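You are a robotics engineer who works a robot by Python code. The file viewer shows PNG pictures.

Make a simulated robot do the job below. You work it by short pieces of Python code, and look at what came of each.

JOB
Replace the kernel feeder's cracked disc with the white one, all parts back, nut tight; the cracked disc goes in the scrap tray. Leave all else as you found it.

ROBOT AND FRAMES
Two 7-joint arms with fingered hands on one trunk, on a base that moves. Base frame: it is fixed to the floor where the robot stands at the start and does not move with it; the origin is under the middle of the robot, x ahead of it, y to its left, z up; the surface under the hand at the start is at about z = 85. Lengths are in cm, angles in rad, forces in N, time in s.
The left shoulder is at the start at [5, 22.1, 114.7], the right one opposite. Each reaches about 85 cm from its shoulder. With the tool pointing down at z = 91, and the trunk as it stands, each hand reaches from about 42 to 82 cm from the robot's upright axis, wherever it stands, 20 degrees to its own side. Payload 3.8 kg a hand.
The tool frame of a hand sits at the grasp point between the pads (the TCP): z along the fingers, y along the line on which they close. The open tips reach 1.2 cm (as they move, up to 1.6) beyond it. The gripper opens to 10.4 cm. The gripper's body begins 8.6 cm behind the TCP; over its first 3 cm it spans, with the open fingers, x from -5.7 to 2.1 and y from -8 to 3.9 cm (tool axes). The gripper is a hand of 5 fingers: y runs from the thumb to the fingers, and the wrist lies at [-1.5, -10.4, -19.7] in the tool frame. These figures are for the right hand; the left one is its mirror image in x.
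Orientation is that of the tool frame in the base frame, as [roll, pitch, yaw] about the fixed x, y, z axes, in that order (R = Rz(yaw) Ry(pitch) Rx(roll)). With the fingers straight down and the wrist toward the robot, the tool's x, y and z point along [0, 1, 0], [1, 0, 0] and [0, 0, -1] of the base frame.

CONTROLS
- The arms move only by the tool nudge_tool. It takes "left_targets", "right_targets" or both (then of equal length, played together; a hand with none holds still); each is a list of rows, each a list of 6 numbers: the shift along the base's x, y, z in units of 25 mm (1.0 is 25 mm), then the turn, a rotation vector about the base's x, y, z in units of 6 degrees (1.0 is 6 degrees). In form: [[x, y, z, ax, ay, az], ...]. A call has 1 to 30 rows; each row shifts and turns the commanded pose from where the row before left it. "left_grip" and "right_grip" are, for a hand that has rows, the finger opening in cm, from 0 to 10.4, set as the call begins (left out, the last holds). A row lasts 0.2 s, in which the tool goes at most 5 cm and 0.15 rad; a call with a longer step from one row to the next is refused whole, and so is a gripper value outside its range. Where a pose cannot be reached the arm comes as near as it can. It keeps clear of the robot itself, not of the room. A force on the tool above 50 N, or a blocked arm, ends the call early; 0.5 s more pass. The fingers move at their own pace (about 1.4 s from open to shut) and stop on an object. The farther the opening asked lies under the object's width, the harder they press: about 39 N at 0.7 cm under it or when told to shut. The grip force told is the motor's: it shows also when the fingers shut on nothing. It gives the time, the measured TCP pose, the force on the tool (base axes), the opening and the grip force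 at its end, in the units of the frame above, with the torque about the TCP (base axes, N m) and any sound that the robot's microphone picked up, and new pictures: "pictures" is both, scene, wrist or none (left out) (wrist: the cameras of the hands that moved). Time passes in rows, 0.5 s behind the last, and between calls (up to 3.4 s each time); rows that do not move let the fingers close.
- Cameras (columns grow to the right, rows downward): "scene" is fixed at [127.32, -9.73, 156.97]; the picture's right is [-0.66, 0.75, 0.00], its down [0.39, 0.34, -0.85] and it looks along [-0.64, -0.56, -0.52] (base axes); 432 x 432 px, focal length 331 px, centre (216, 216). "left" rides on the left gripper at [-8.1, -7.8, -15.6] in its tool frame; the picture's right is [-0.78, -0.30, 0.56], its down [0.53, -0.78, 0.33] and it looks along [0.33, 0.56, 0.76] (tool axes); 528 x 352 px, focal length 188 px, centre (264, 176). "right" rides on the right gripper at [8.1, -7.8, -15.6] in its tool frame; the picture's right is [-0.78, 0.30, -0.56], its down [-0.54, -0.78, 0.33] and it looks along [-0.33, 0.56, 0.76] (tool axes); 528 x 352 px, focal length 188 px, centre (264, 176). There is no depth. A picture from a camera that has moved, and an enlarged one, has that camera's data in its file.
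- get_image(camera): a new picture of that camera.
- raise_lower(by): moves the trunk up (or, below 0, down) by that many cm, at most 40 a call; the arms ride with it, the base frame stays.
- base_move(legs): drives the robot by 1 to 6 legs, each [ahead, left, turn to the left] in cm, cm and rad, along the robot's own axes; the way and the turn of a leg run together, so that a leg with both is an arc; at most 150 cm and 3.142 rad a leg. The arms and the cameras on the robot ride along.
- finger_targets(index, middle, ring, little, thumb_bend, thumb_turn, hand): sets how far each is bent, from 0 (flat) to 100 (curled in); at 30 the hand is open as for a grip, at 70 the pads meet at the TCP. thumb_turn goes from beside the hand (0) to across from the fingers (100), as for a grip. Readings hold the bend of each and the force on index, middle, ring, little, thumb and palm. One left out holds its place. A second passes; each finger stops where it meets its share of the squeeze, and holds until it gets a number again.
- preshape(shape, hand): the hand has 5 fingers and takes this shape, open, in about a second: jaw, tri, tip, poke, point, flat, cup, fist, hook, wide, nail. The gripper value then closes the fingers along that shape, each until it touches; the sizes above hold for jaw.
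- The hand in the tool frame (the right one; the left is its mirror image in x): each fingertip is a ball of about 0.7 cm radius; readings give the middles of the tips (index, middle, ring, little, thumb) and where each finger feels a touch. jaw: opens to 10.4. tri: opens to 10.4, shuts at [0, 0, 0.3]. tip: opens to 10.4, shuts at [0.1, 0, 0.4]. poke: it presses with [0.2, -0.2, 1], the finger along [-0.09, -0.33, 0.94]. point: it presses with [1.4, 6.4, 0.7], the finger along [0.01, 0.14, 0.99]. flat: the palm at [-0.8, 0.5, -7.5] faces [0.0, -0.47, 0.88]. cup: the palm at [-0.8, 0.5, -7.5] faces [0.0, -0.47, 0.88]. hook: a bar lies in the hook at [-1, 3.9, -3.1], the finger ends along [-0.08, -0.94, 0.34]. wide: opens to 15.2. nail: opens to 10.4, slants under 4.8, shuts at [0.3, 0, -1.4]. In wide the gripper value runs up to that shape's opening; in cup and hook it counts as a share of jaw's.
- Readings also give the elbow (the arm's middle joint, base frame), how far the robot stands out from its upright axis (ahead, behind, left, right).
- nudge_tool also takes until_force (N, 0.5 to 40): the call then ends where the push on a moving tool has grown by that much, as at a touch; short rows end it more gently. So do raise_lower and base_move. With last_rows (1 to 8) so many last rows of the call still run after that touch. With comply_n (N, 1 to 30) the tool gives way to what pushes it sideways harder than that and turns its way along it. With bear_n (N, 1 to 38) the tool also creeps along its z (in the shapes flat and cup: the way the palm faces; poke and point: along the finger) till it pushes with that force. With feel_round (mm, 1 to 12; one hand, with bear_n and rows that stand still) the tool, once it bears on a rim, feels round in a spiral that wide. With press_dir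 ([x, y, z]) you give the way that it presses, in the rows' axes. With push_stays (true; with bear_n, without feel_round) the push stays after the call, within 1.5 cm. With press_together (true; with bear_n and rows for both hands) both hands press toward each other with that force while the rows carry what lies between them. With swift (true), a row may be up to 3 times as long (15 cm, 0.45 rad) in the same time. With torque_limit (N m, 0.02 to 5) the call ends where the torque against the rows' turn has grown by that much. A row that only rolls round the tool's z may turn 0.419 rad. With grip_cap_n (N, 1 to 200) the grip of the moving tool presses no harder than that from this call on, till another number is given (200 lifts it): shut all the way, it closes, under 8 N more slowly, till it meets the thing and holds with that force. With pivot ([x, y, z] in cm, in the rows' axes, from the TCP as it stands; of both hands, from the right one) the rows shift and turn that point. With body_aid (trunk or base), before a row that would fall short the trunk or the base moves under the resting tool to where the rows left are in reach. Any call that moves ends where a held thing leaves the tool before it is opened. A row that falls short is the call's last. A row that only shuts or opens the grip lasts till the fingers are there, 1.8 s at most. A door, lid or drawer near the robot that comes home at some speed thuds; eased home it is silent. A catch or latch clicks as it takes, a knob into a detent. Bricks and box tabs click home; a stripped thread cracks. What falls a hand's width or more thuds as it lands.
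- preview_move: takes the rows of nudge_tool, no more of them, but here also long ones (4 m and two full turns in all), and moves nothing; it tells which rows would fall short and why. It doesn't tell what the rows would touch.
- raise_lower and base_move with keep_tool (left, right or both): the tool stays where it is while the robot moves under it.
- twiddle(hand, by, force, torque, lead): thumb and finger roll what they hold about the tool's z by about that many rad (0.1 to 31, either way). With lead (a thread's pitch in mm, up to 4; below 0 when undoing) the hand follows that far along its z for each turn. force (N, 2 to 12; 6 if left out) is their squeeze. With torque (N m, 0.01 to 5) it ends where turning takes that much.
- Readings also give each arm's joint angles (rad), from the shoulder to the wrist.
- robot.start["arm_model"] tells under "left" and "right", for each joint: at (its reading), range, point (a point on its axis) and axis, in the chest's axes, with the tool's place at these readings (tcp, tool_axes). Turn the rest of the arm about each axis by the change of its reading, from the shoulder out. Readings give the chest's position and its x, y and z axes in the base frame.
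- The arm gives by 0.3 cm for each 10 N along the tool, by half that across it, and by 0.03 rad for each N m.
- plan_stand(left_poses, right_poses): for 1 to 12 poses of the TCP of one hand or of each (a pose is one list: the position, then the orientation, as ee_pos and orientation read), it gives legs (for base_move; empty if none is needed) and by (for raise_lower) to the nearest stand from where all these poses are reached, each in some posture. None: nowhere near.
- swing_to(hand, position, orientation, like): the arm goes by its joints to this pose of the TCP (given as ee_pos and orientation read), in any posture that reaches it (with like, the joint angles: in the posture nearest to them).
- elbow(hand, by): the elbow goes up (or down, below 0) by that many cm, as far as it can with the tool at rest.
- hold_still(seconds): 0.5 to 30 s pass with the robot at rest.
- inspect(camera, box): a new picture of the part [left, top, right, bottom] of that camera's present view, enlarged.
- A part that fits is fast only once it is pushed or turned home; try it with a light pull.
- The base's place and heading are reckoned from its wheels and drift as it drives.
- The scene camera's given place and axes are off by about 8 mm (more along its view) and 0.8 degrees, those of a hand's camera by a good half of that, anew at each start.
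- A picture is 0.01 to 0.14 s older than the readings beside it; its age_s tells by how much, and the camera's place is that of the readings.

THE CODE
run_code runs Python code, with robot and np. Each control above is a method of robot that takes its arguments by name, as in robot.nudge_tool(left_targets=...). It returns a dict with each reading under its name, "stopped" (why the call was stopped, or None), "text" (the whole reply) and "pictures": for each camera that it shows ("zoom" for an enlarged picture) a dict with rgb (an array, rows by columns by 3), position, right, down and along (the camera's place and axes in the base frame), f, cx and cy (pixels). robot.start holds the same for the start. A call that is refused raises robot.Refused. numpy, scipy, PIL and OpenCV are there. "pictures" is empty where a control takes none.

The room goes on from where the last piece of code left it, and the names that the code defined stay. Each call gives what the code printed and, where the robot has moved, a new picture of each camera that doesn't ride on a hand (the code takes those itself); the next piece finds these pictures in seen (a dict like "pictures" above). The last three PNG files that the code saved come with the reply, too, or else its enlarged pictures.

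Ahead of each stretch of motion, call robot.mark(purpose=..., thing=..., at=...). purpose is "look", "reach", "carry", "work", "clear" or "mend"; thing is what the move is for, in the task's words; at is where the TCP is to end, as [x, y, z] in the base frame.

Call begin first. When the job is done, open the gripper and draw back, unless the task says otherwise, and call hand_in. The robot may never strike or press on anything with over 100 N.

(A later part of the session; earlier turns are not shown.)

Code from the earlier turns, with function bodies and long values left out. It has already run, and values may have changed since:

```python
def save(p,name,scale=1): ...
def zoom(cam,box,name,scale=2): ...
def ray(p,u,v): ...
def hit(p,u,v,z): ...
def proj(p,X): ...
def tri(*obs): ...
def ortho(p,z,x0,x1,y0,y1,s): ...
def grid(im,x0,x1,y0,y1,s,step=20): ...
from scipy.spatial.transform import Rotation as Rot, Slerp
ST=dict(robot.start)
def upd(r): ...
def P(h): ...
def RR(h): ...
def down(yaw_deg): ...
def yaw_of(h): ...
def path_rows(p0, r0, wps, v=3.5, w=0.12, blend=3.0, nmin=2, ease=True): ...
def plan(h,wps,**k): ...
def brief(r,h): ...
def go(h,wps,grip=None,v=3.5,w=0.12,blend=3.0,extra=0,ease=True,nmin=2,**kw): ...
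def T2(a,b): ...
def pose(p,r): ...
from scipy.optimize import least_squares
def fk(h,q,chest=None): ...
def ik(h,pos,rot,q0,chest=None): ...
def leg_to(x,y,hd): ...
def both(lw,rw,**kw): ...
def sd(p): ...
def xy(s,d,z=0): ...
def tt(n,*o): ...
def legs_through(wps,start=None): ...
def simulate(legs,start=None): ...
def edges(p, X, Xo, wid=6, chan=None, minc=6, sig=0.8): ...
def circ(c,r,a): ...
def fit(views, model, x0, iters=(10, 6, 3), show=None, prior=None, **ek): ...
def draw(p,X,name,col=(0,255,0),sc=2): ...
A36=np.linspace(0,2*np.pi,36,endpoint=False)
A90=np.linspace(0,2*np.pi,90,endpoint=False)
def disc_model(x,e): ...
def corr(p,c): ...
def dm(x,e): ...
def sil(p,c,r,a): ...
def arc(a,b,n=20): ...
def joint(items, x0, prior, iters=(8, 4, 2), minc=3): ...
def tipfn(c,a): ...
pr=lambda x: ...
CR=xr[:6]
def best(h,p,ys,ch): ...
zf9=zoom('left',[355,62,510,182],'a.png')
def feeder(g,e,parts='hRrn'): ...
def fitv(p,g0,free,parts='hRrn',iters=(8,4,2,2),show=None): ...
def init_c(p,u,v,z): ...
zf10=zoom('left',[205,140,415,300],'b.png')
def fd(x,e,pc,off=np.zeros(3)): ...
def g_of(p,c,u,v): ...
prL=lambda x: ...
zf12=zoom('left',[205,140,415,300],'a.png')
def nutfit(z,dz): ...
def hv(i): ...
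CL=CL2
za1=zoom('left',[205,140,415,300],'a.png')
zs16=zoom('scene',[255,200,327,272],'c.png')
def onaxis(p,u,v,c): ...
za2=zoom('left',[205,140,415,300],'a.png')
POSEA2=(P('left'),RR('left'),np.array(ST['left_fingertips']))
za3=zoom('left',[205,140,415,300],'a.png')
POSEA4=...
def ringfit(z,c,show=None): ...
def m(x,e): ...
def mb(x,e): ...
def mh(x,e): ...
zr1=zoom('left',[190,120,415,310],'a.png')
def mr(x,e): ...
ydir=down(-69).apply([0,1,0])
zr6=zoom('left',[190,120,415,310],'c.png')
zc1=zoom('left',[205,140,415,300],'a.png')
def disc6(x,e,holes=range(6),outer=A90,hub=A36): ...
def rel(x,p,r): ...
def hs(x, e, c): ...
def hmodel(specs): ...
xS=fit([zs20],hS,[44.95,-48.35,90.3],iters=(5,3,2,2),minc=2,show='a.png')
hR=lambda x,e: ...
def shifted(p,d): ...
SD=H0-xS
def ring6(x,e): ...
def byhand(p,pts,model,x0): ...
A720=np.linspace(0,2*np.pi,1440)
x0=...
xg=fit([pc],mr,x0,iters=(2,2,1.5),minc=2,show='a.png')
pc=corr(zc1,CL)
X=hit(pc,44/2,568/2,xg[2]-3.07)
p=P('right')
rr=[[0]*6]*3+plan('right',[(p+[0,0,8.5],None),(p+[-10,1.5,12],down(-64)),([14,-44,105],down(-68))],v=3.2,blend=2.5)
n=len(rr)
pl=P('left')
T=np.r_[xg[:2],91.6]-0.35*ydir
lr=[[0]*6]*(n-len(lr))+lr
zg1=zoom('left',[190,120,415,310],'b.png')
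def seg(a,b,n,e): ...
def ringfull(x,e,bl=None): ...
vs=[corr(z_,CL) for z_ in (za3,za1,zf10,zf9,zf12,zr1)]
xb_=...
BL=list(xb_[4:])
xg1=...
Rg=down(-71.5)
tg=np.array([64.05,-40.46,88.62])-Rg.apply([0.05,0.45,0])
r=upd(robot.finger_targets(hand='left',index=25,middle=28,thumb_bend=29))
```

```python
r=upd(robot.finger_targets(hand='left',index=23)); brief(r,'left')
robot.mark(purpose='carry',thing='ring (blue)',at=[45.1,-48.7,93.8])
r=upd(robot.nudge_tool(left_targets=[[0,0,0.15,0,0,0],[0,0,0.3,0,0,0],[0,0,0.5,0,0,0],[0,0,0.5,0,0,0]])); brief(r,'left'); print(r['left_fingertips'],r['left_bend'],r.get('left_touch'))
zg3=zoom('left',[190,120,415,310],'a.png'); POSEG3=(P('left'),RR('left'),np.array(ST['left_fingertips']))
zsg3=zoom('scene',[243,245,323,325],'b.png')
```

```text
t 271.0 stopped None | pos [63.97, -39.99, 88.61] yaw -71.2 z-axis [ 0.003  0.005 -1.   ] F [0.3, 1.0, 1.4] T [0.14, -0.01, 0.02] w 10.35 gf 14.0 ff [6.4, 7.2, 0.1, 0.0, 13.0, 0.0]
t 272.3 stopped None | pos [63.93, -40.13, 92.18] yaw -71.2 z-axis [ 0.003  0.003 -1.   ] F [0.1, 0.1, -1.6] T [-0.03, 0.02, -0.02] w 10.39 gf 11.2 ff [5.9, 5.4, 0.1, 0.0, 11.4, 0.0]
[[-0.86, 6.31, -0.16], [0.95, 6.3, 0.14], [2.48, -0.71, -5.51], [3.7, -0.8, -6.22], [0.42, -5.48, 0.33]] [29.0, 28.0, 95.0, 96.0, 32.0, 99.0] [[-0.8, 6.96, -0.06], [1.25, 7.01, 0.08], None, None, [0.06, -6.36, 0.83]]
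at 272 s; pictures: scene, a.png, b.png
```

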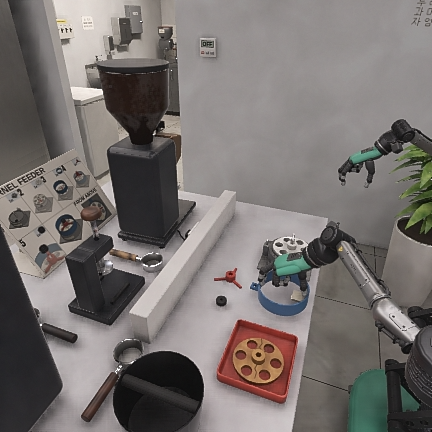

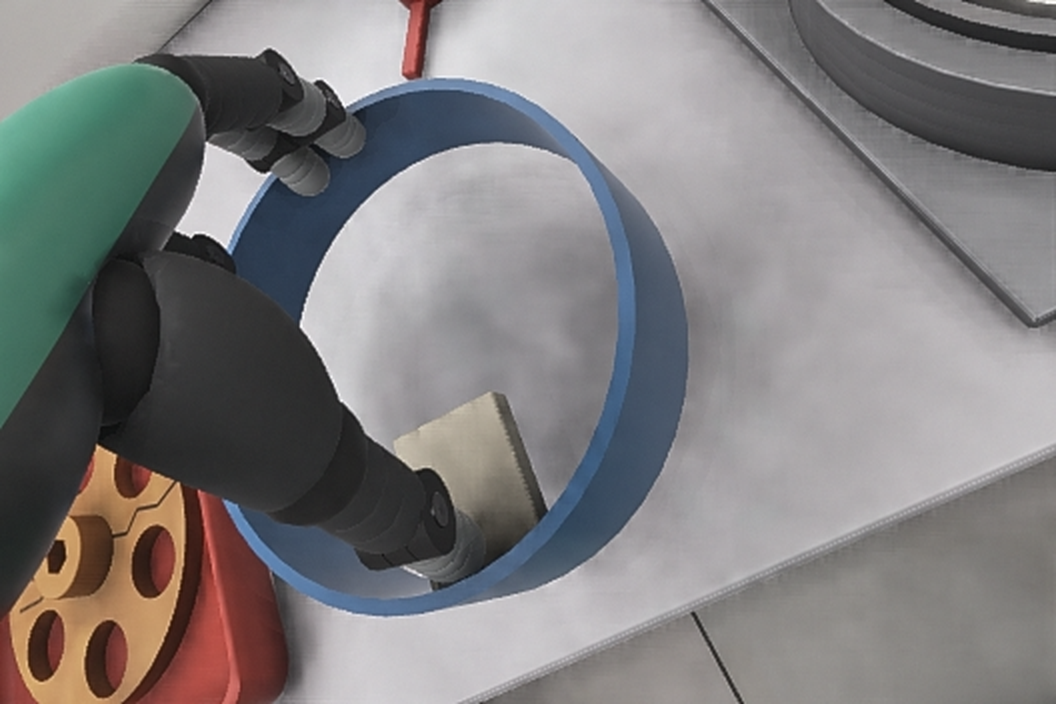

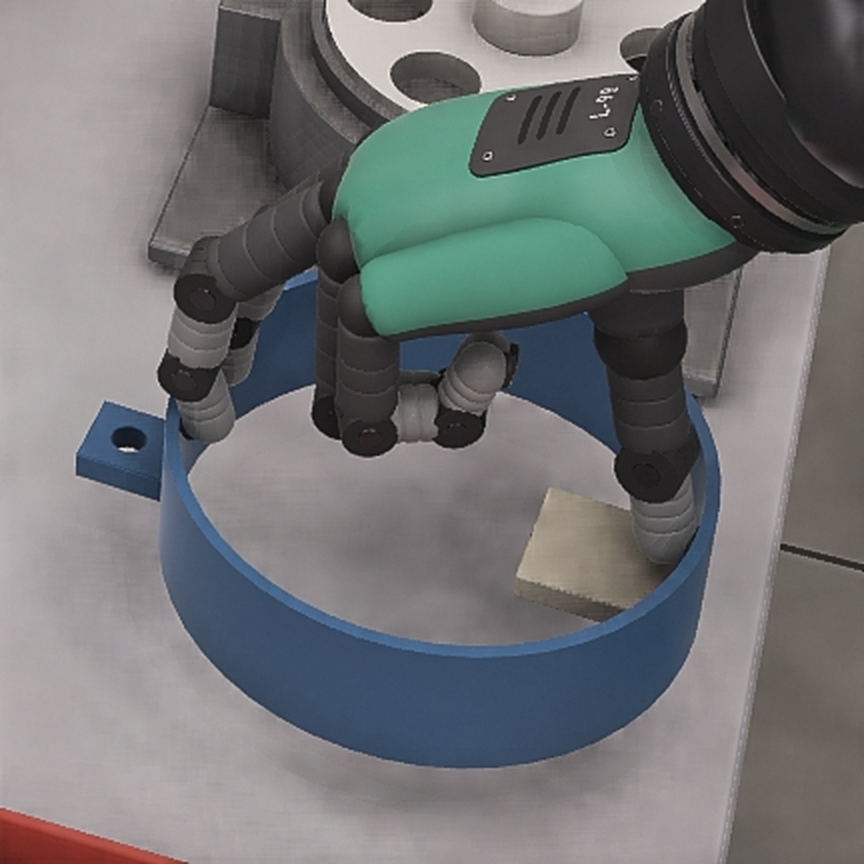

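```python
def ringM(inner_arc,outer_arc,block=True,tab=False):
    def m(x,e):
        a,w,dz=BL
        L=[circ([0,0,0],7.0,A90+e),circ([0,0,0],6.642,A90+e),circ([0,0,-3.98],6.642,arc(*inner_arc,40)+e),circ([0,0,-3.98],7.0,arc(*outer_arc,40)+e)]
        if block: L+=[seg([-a,-w,dz],[-a,w,dz],16,e),seg([-a,w,dz],[-5.6,w,dz],16,e),seg([-a,-w,dz],[-5.6,-w,dz],16,e)]
        if tab: L+=[circ([8.3,0,-3.05],0.42,A36+e),seg([9.3,-1,-3.05],[9.3,1,-3.05],10,e),seg([7.2,-1,-3.05],[9.3,-1,-3.05],10,e),seg([7.2,1,-3.05],[9.3,1,-3.05],10,e)]
        return x[:3]+Rot.from_euler('zxy',x[3:6]).apply(np.vstack(L))
    return m
mL=ringM((-45,35),(-165,-75))
pc=corr(zg3,CL); p_,r_=POSEG3[:2]
x0=byhand(pc,[(440,78),(540,110),(600,180),(635,310),(600,465),(500,575),(385,615),(290,583),(228,508),(240,222),(370,92)],lambda x: x[:3]+Rot.from_euler('xy',x[3:5]).apply(circ([0,0,0],7.0,A720)),[64.05,-40.5,92.8,0,0]); print(x0)
xg3=fit([pc],mL,np.r_[x0[:3],np.radians(-71.5),x0[3:]],iters=(4,3,2,1.5),minc=2,show='a.png')
gt,gR_=rel(xg3,p_,r_); print('in tool',gt.round(2),gR_.apply([0,0,1]).round(3),np.degrees(xg3[3]))
mS=ringM((-150,-50),(40,140),tab=True)
vS=shifted(zsg3,SD+[-0.1,-0.28,0.05])
x0=byhand(vS,[(165,440),(230,570),(470,657),(650,610),(720,500),(700,410)],lambda x: x[:3]+Rot.from_euler('xy',xg3[4:6]).apply(circ([0,0,0],7.0,A720)),xg3[:3]); print(x0)
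xs3=fit([vS],mS,np.r_[x0,xg3[3:]],iters=(4,3,2,1.5),minc=2,show='b.png'); print(np.degrees(xs3[3]),Rot.from_euler('zxy',xs3[3:]).apply([0,0,1]).round(3),Rot.from_euler('zxy',xg3[3:]).apply([0,0,1]).round(3))
```

```text
[ 6.42555608e+01 -4.06093894e+01  9.24891897e+01 -6.48460238e-03
  4.20097160e-02]
fit [ 6.4184e+01 -4.0578e+01  9.2561e+01 -1.2230e+00  3.0000e-03  4.6000e-02] n 236 med 0.14
in tool [ 0.1   0.51 -0.38] [ 0.046  0.016 -0.999] -70.04625546940063
[ 64.26674386 -40.8832858   92.63054862]
fit [ 6.4267e+01 -4.0849e+01  9.2687e+01 -1.1950e+00 -2.0000e-03  4.1000e-02] n 246 med 0.2
-68.45656143004815 [0.041 0.002 0.999] [ 0.046 -0.003  0.999]
at 272 s; pictures: a.png, b.png
```

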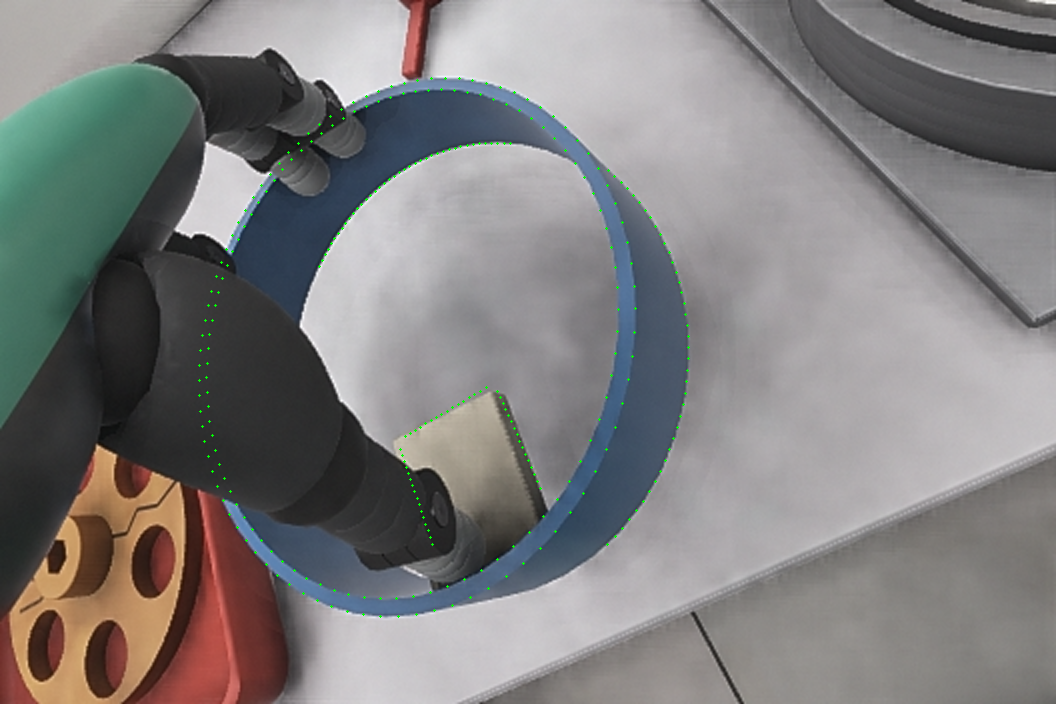

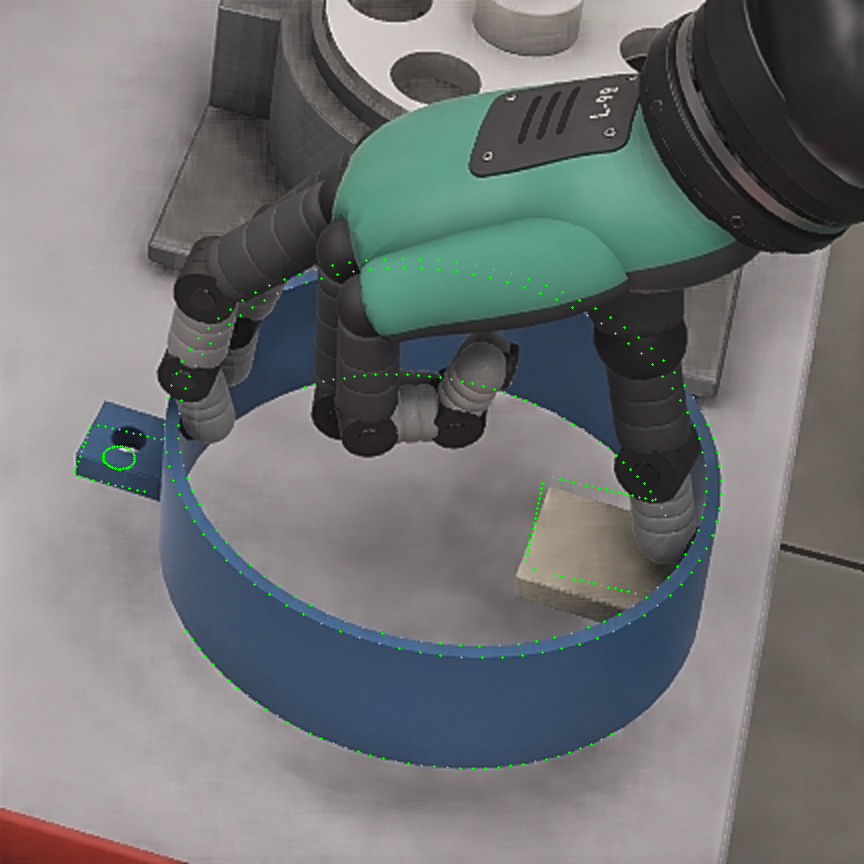

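```python
mS0=ringM((-150,-50),(40,140),block=False)
SDL=np.array([45.26,-49.12,90.26])-xS
v0=shifted(zs16,SDL)
mTop=lambda x,e: np.vstack([circ(x,7.0,A90+e),circ(x,6.642,A90+e),circ(x-[0,0,3.98],7.0,arc(-30,80,40)+e)])
x0=byhand(v0,[(197,450),(250,570),(480,637),(660,600),(720,520),(640,400),(400,338),(250,375)],lambda x: circ(x,7.0,A720),[45.26,-49.12,94.25])
xs0=fit([v0],mTop,x0,iters=(3,2,1.5),minc=2)
def inring(p,x,u,v,dz):
    Rw=Rot.from_euler('xy',x[4:6]); o,d=ray(p,u/2,v/2); o=Rw.inv().apply(o-x[:3]); d=Rw.inv().apply(d); X=o+d*(dz-o[2])/d[2]; return X
for dz in [-3.05,-3.2]:
    a=inring(v0,np.r_[xs0,0,0,0],113,481,dz); b=inring(v0,np.r_[xs0,0,0,0],96,525,dz); m_=(a+b)/2
    print('seated',dz,np.hypot(*a[:2]).round(2),np.hypot(*b[:2]).round(2),np.degrees(np.arctan2(m_[1],m_[0])).round(1))
    a=inring(vS,xs3,105,402,dz); b=inring(vS,xs3,77,455,dz); h=inring(vS,xs3,128,438,dz); m_=(a+b)/2
    print('held',dz,np.hypot(*a[:2]).round(2),np.hypot(*b[:2]).round(2),np.degrees(np.arctan2(m_[1],m_[0])).round(1),'hole',np.hypot(*h[:2]).round(2),np.degrees(np.arctan2(h[1],h[0])).round(1))
pc=corr(zg3,CL); X=inring(pc,xg3,495,392,-2.0); print('block corner',np.hypot(*X[:2]),np.degrees(np.arctan2(X[1],X[0])))
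pc0=corr(zr1,CL); x0=fit([pc0],mr,[45.23,-49.17,94.23],iters=(2,2),minc=2); X=inring(pc0,np.r_[x0,0,0,0],543,416,-2.0); print('seated block corner',np.hypot(*X[:2]),np.degrees(np.arctan2(X[1],X[0])))
```

```text
fit [ 45.072 -49.175  94.114] n 210 med 0.38
seated -3.05 9.51 9.5 -68.4
held -3.05 9.36 9.4 -73.5 hole 8.29 -73.8
seated -3.2 9.57 9.52 -69.7
held -3.2 9.43 9.43 -74.4 hole 8.33 -74.8
block corner 3.1753700722251343 138.8737448284355
fit [ 45.23  -49.171  94.234] n 137 med 0.14
seated block corner 3.0889921768269937 143.0147549991388
at 272 s; pictures: none, as the robot has not moved
```

```python
xg3c=xg3.copy(); xg3c[3]=np.radians(-73.6); xg3c[4:6]=[0.001,0.044]
gt,gR_=rel(xg3c,p_,r_)
Rt=Rot.from_euler('z',-69.0,degrees=True)*gR_.inv()
AXL=np.array([45.25,-49.12,0])
tg=AXL+[0,0,96.7]-Rt.apply(gt); print(tg,Rt.apply([0,0,1]))
p=P('left')
wp=[(np.r_[p[:2],102.6],None),(np.r_[tg[:2],102.6],Rt),(tg,None)]
print(robot.preview_move(left_targets=plan('left',wp,v=2.2))['text'][:100])
r=go('left',wp,v=2.2,blend=2.5,extra=2); print(r['left_fingertips'])
zg4=zoom('left',[190,120,415,310],'a.png'); POSEG4=(P('left'),RR('left'),np.array(ST['left_fingertips']))
zsg4=zoom('scene',[255,208,327,280],'b.png')
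zrg4=zoom('right',[0,0,170,125],'c.png')
```

```text
[ 44.97785316 -48.69236528  96.30744577] [ 0.04695952  0.00558154 -0.9988812 ]
every row is in reach
left fingertips at the last pose, as now bent (base frame): [[46.7, -54.8, 96.
t 276.5 stopped None | pos [44.88, -48.56, 96.35] yaw -66.7 z-axis [ 0.045  0.002 -0.999] F [0.1, -0.2, -1.2] T [0.01, 0.02, 0.02] w 10.4 gf 11.2 ff [6.0, 5.1, 0.0, 0.0, 11.3, 0.0]
[[-0.86, 6.31, -0.16], [0.95, 6.3, 0.14], [2.48, -0.71, -5.51], [3.7, -0.8, -6.22], [0.42, -5.48, 0.33]]
at 277 s; pictures: scene, a.png, b.png, c.png
```

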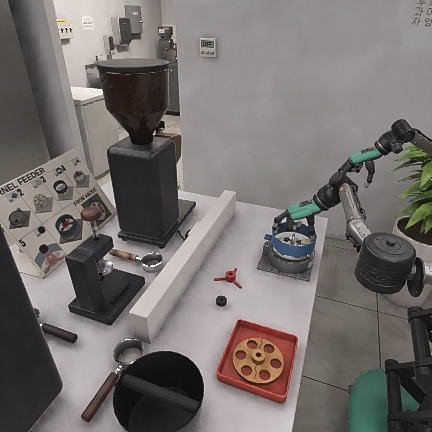

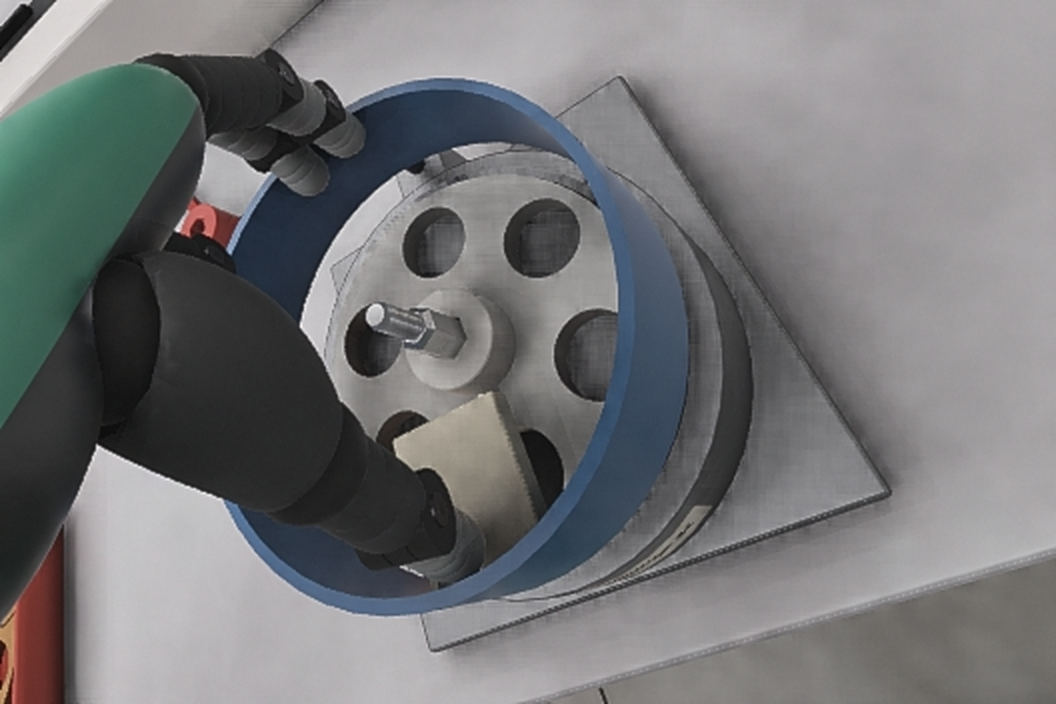

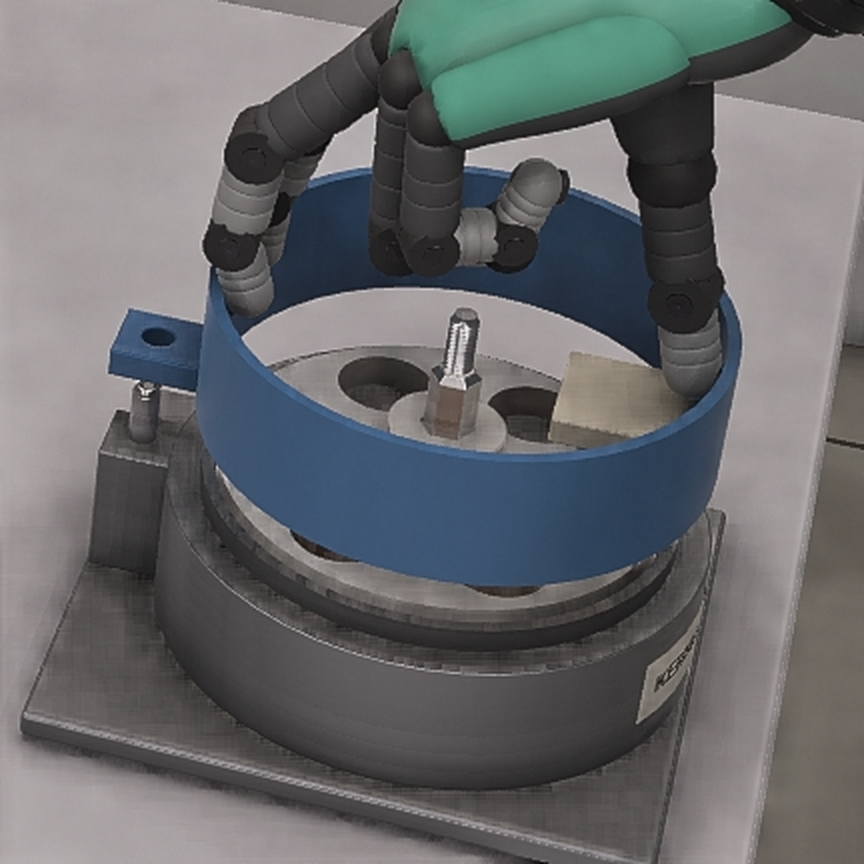

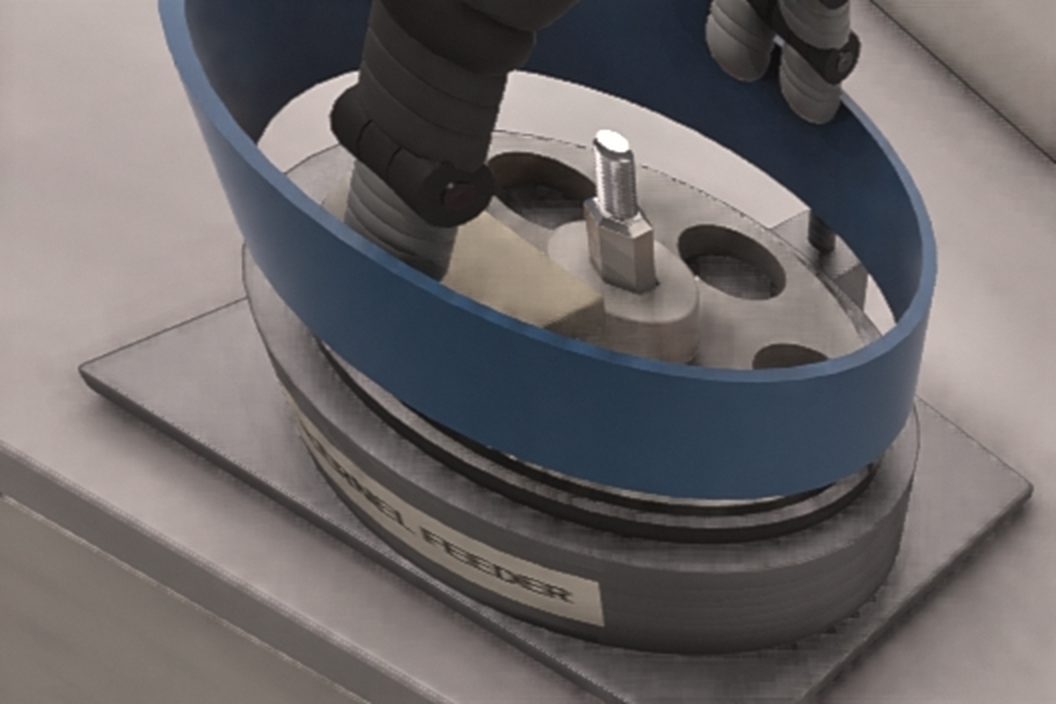

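```python
pL=corr(zg4,CL)
g=fitv(pL,[45.25,-49.12,91.28,0.891,2.9,7,6.68,1.57,1.565],[0,1,2,3],parts='hn',iters=(6,4,2,2))
C0=np.array([45.26,-49.12,90.26])
pL=shifted(pL,C0+[0,0,1.0]-g[:3])
pR=corr(zrg4,CR)
hR2=hmodel([(0.69,6.485,130,215,40),(0,6.485,130,215,40),(0,7.37,100,240,60)])
xR2=fit([pR],hR2,[45.35,-48.85,90.15],iters=(8,5,3,2),minc=2,show='c.png'); pR=shifted(pR,C0-xR2)
pS=shifted(zsg4,SDL)
x0=np.r_[POSEG4[0]+POSEG4[1].apply(gt),(POSEG4[1]*gR_).as_euler('zxy')]
def fit5(v,m,x0,**k):
    x=fit(v,lambda x,e: m(np.r_[x[:3],x0[3],x[3:]],e),np.r_[x0[:3],x0[4:]],**k); return np.r_[x[:3],x0[3],x[3:]]
xa=fit5([pL],ringM((-45,35),(-165,-75),block=False),x0,iters=(4,3,2,1.5),minc=2,show='a.png')
xb=fit5([pS],ringM((-150,-50),(40,140),block=False),xa,iters=(5,3,2,1.5),minc=2,show='b.png')
xc=fit5([pR],ringM((20,120),(-170,-70),block=False),xa,iters=(6,4,2,1.5),minc=2,show='c.png')
for x_ in (xa,xb,xc):
    Rw=Rot.from_euler('zxy',x_[3:]); print('bottom centre',(x_[:3]+Rw.apply([0,0,-4])-C0).round(2),Rw.apply([0,0,1]).round(3))
h=inring(pS,xb,157,336,-3.1); print('hole r',np.hypot(*h[:2]),np.degrees(np.arctan2(h[1],h[0])))
a=inring(pS,xb,129,310,-3.1); b=inring(pS,xb,110,348,-3.1); m_=(a+b)/2; print('corners',np.degrees(np.arctan2(m_[1],m_[0])))
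X=inring(pL,xa,495,392,-2.0); print('block corner',np.hypot(*X[:2]),np.degrees(np.arctan2(X[1],X[0])))
print('pin top',hit(pS,146/2,388/2,92.0)-C0,'pin foot',hit(pS,141/2,438/2,90.3)-C0)
```

```text
fit [ 45.281 -49.168  91.223   0.903] n 197 med 0.14
fit [ 45.096 -48.859  90.321] n 136 med 0.17
fit [ 4.5174e+01 -4.8995e+01  9.6757e+01 -4.0000e-03  4.0000e-03] n 208 med 0.14
fit [ 4.5004e+01 -4.9042e+01  9.6739e+01 -4.0000e-03  1.0000e-03] n 220 med 0.16
fit [ 4.5352e+01 -4.9127e+01  9.6570e+01  1.0000e-03  1.1000e-02] n 174 med 0.16
bottom centre [-0.1   0.11  2.5 ] [0.004 0.004 1.   ]
bottom centre [-0.26  0.06  2.48] [0.001 0.004 1.   ]
bottom centre [ 0.05 -0.    2.31] [ 0.011 -0.001  1.   ]
hole r 8.336276021832257 -69.49580865660077
corners -69.31306410913608
block corner 3.185256254774774 143.4160037371973
pin top [ 2.90013813 -7.78815518  1.74      ] pin foot [ 2.94198313 -7.76516207  0.04      ]
at 277 s; pictures: a.png, b.png, c.png
```

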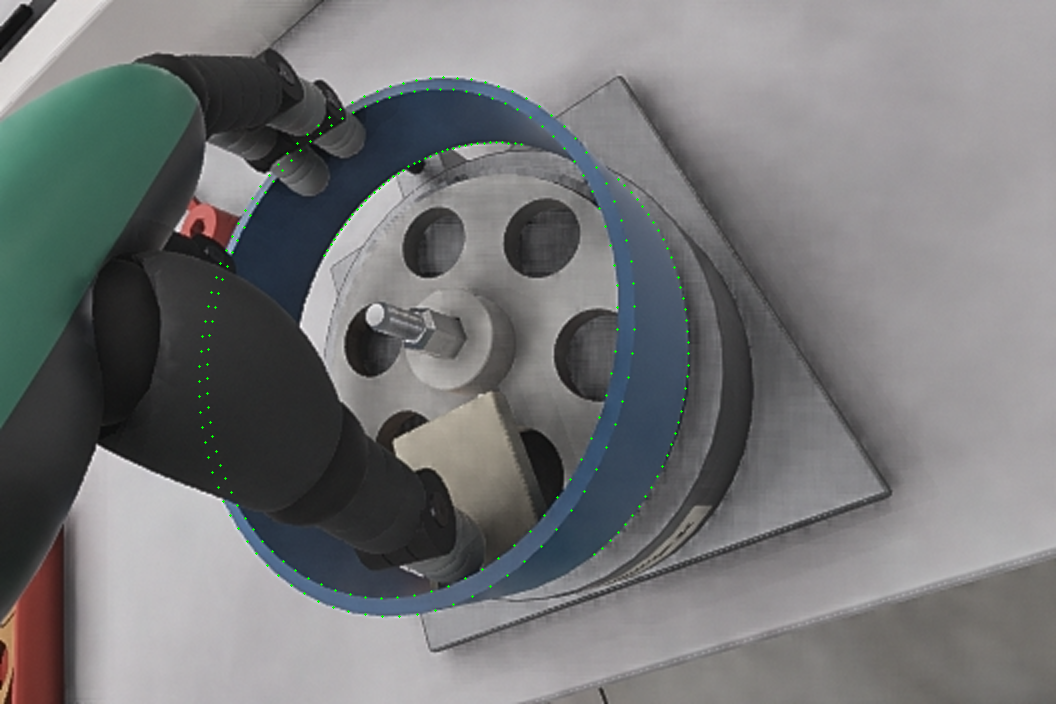

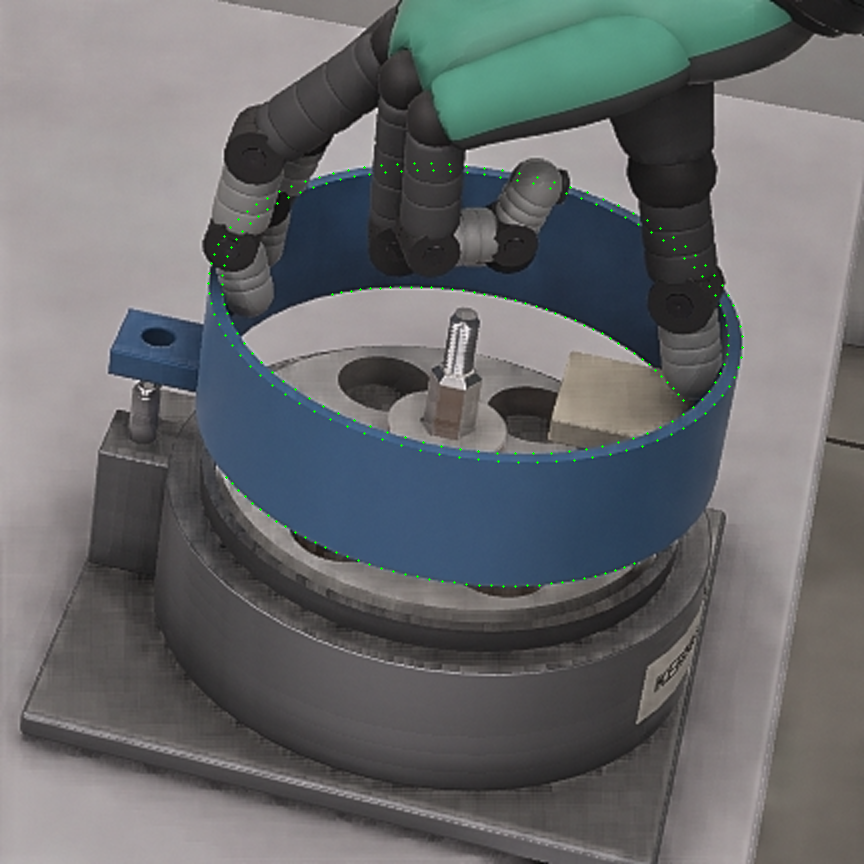

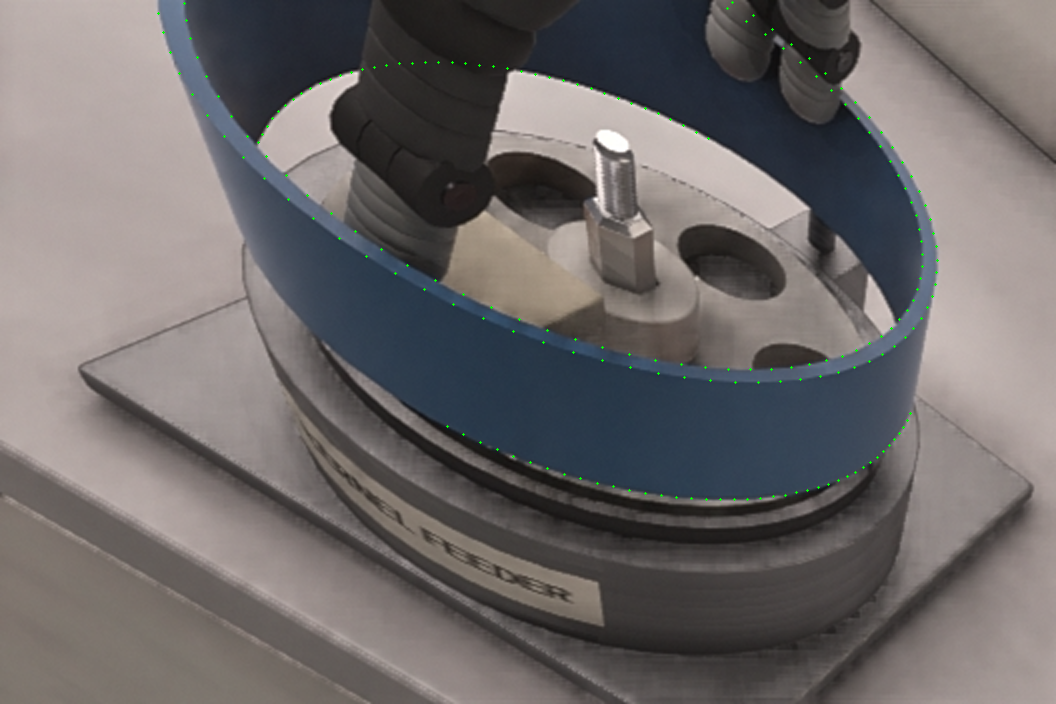

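```python
rows=[[0.07/2.5,-0.11/2.5,-0.08,0,0,0]]+[[0,0,-0.14,0,0,0]]*6+[[0,0,-0.08,0,0,0]]*4
print(sum(r_[2] for r_ in rows)*2.5)
r=upd(robot.nudge_tool(left_targets=rows,until_force=5)); brief(r,'left')
zg5=zoom('left',[190,120,415,310],'a.png'); POSEG5=(P('left'),RR('left'),np.array(ST['left_fingertips']))
zsg5=zoom('scene',[255,208,327,280],'b.png')
zrg5=zoom('right',[0,0,170,125],'c.png')
```

```text
-3.1
t 279.3 stopped stopped in row 11 (left hand): the force on the tool changed by as much as was asked; the commanded pose now lies on the row's line, as far along as the tool got | pos [44.97, -48.75, 93.79] yaw -66.7 z-axis [ 0.049 -0.    -0.999] F [0.5, -0.2, 0.0] T [-0.04, -0.07, 0.05] w 10.4 gf 11.9 ff [6.1, 6.5, 0.1, 0.0, 11.9, 0.0]
at 279 s; pictures: scene, a.png, b.png, c.png
```

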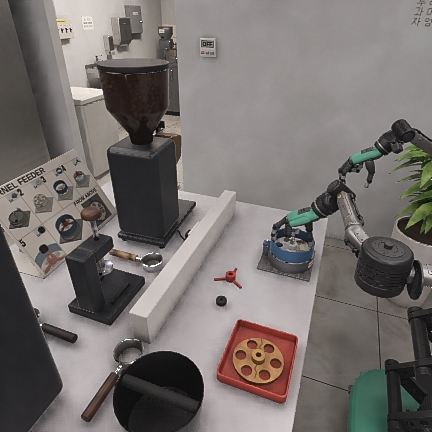

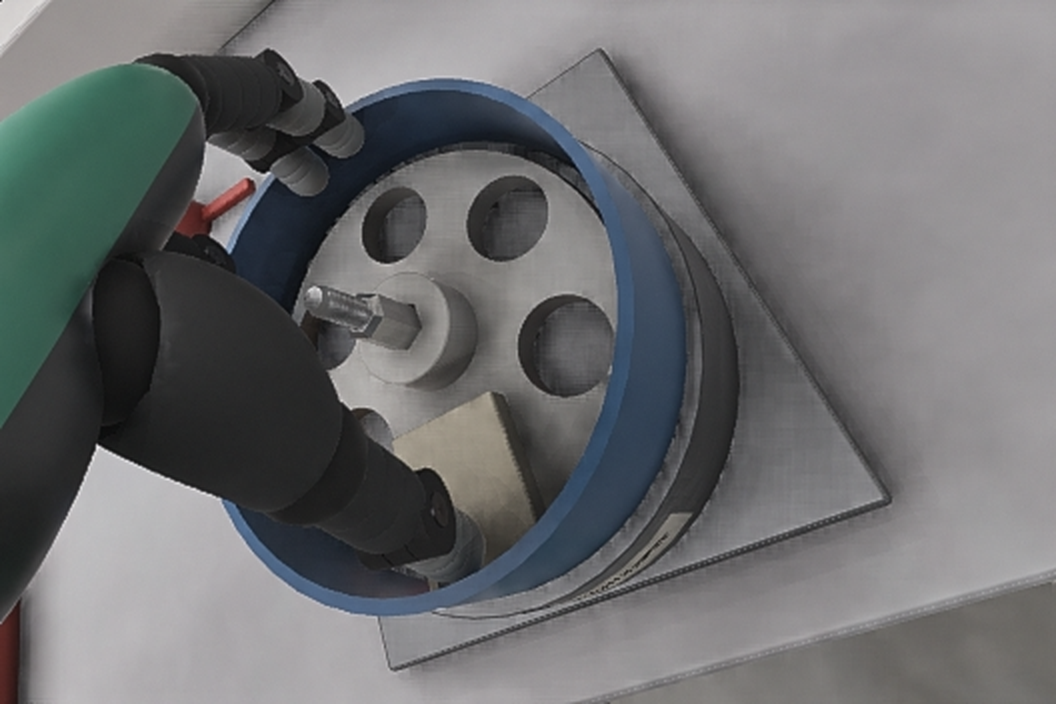

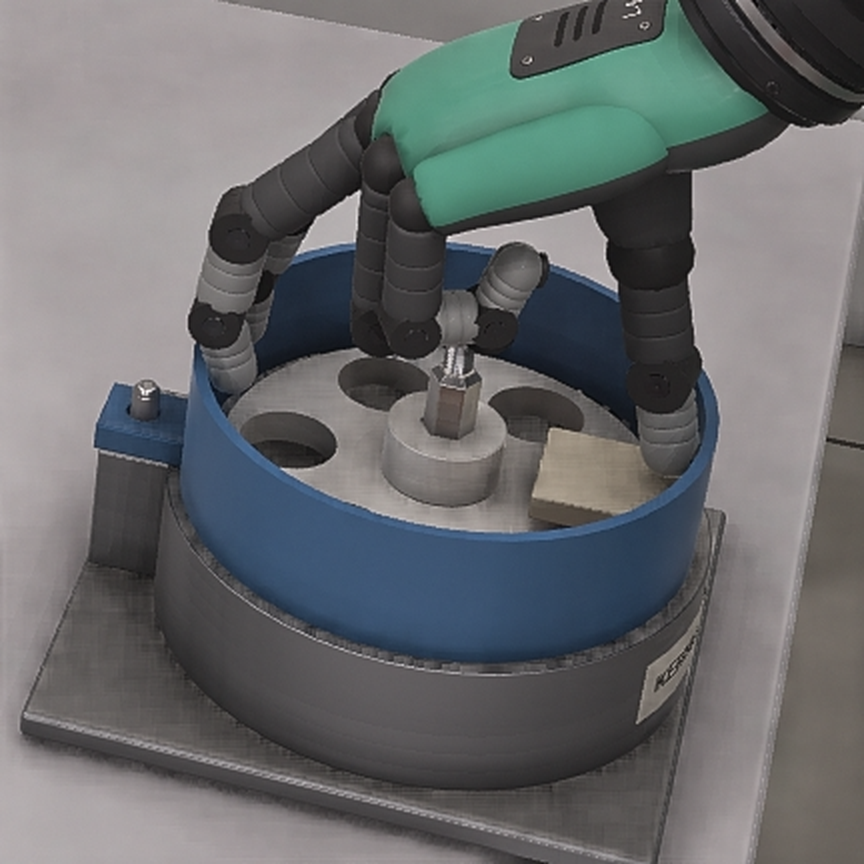

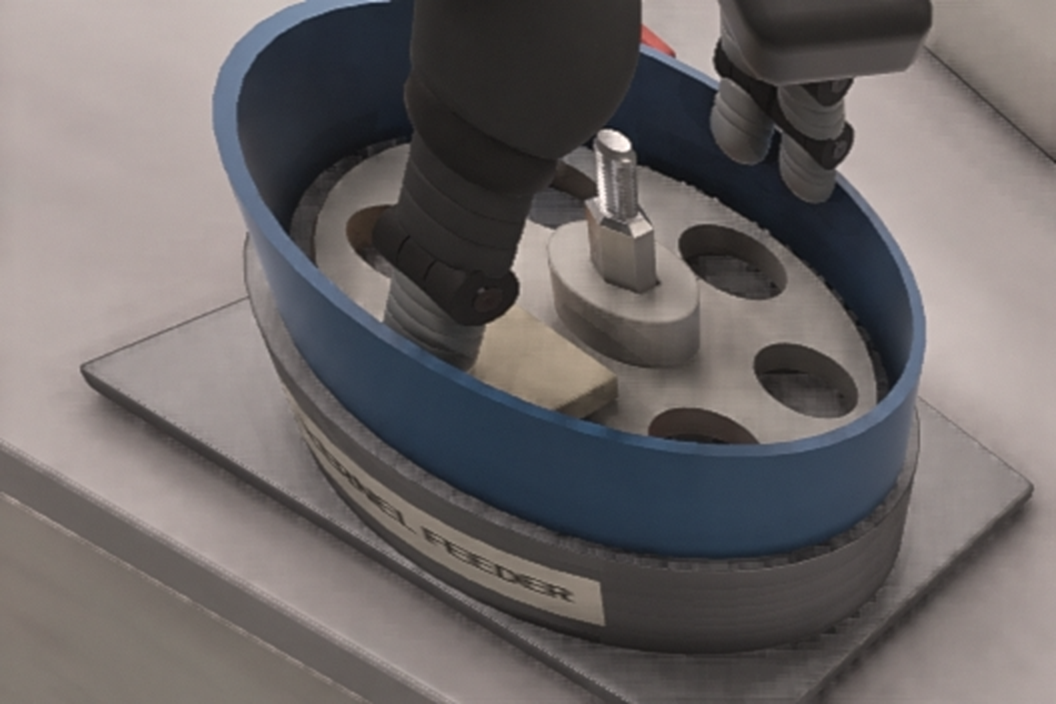

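```python
robot.mark(purpose='clear',thing='ring (blue)',at=[45.1,-48.9,100])
r=upd(robot.nudge_tool(left_targets=[[0]*6]*2,left_grip=8.0)); brief(r,'left')
robot.mark(purpose='reach',thing='agitator (red)',at=[65.5,-58.3,87.15])
p=P('left'); A4=POSEA4[0].copy()
wp=[(np.r_[p[:2],100.8],down(-69)),(np.r_[A4[:2]*0.7+p[:2]*0.3,99],down(-77)),(np.r_[A4[:2],93],down(-78.7)),(np.r_[A4[:2],90.3],None)]
r=go('left',wp,grip=4.6,v=3,blend=2,extra=1)
zb1=zoom('left',[205,140,415,300],'a.png'); POSEB1=(P('left'),RR('left'),np.array(ST['left_fingertips']))
zs22=zoom('scene',[255,208,327,280],'b.png')
```

```text
t 280.2 stopped None | pos [44.97, -48.78, 93.76] yaw -66.7 z-axis [ 0.045  0.002 -0.999] F [-0.3, 0.1, 0.2] T [-0.02, 0.01, 0.01] w 8.54 gf 0.1 ff [0.0, 0.0, 0.1, 0.0, 0.1, 0.0]
t 283.3 stopped None | pos [65.57, -58.4, 90.04] yaw -78.7 z-axis [ 0.001  0.001 -1.   ] F [0.9, 0.5, -0.8] T [0.02, 0.0, -0.01] w 4.6 gf 0.1 ff [0.1, 0.0, 0.0, 0.1, 0.0, 0.0]
at 283 s; pictures: scene, a.png, b.png
```

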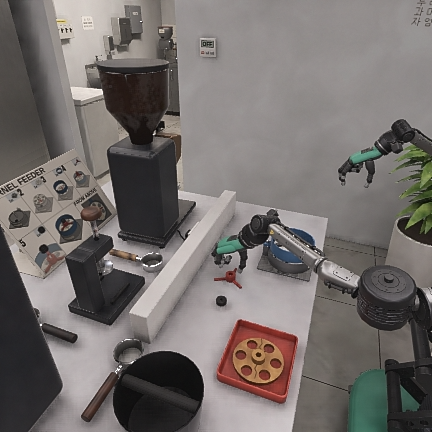

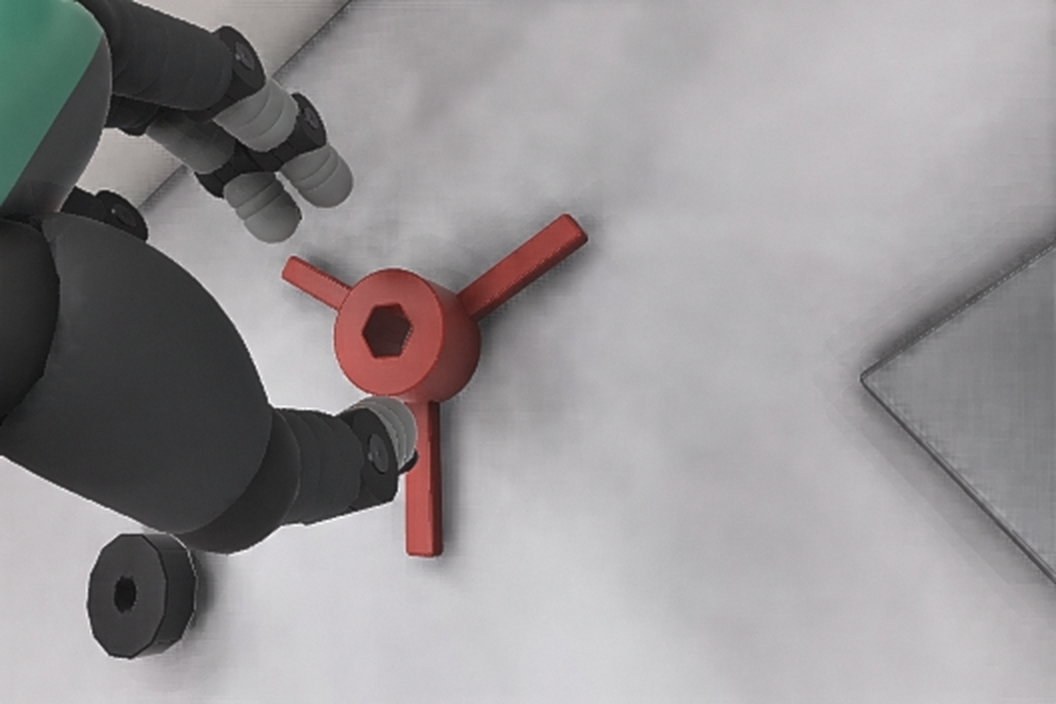

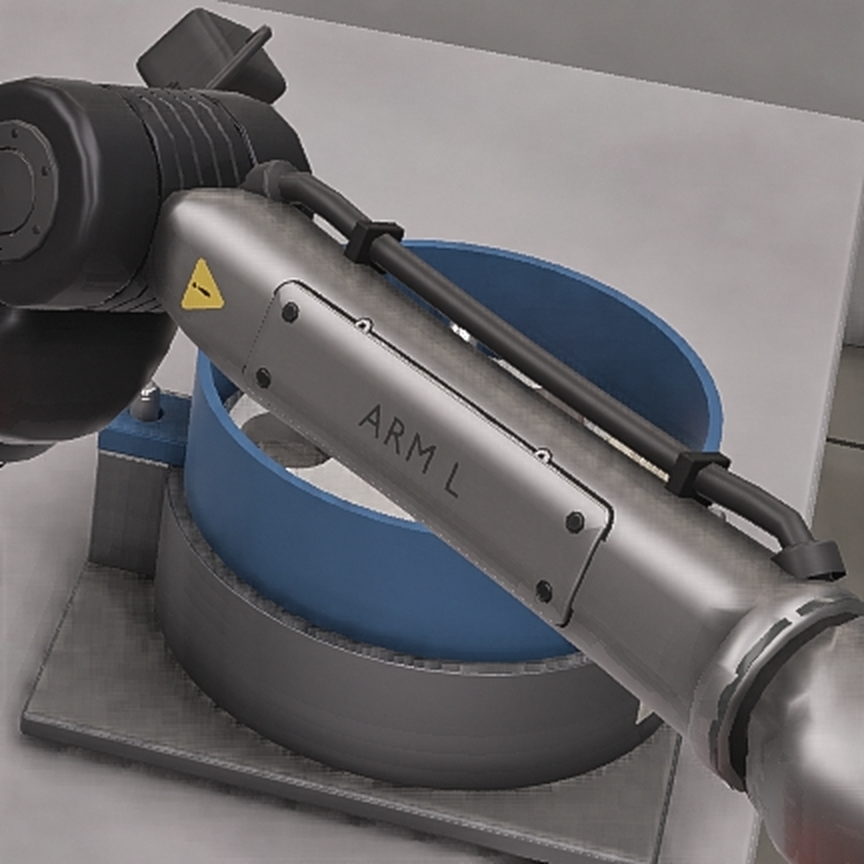

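```python
AGS=[0.36,5.07,-1.59]
def agit(x,e,sh=None):
    w,L,dz=AGS if sh is None else sh
    pts=[circ([0,0,0],1.58,A36+e)]
    for k in range(3):
        Rk=Rot.from_euler('z',120*k,degrees=True)
        pts+=[Rk.apply(seg([2.3,s_*w,dz],[L,s_*w,dz],14,e)) for s_ in(-1,1)]+[Rk.apply(seg([L,-w*.8,dz],[L,w*.8,dz],5,e))]
    for k in range(6):
        a=np.radians(30+60*k); pts+=[seg([0.72*np.cos(a),0.72*np.sin(a),0],[0.72*np.cos(a+np.pi/3),0.72*np.sin(a+np.pi/3),0],6,e)]
    return x[:3]+Rot.from_euler('zxy',x[3:6]).apply(np.vstack(pts))
xa1=fit([corr(za1,CL)],lambda x,e: agit(np.r_[x[:4],0,0],e),[45.3,-49.18,95.08,np.radians(81.4)],iters=(3,2,1.5),minc=2,show='c.png'); print(np.degrees(xa1[3]))
pc=corr(zb1,CL); c0=hit(pc,387/2,330/2,87.5)
xb1=fit([pc],lambda x,e: agit(np.r_[x[:4],0,0],e),[*c0,np.radians(81.4)],iters=(5,3,2,1.5),minc=2,show='a.png'); print(np.degrees(xb1[3]))
xa2=fit([corr(za2,CL)],lambda x,e: agit(np.r_[x[:4],0,0],e),[45.28,-49.13,95.08,np.radians(81.4)],iters=(4,3,2,1.5),minc=2); at,aR=rel(np.r_[xa2,0,0],*POSEA2[:2]); print('was in tool',at.round(2),np.degrees(xa2[3]))
Rg=down(np.degrees(xb1[3]-xa2[3])-79.2); tg=xb1[:3]-Rg.apply(at); print(tg)
```

```text
fit [ 45.26  -49.129  95.226   1.423] n 152 med 0.33
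81.51553667024302
fit [ 65.479 -58.114  87.721   1.369] n 153 med 0.29
78.42094537679348
fit [ 45.201 -49.031  95.149   1.431] n 89 med 0.45
was in tool [-0.08 -0.02 -0.37] 81.99583164059703
[ 65.55672073 -58.12792761  87.35174435]
at 283 s; pictures: c.png, a.png
```

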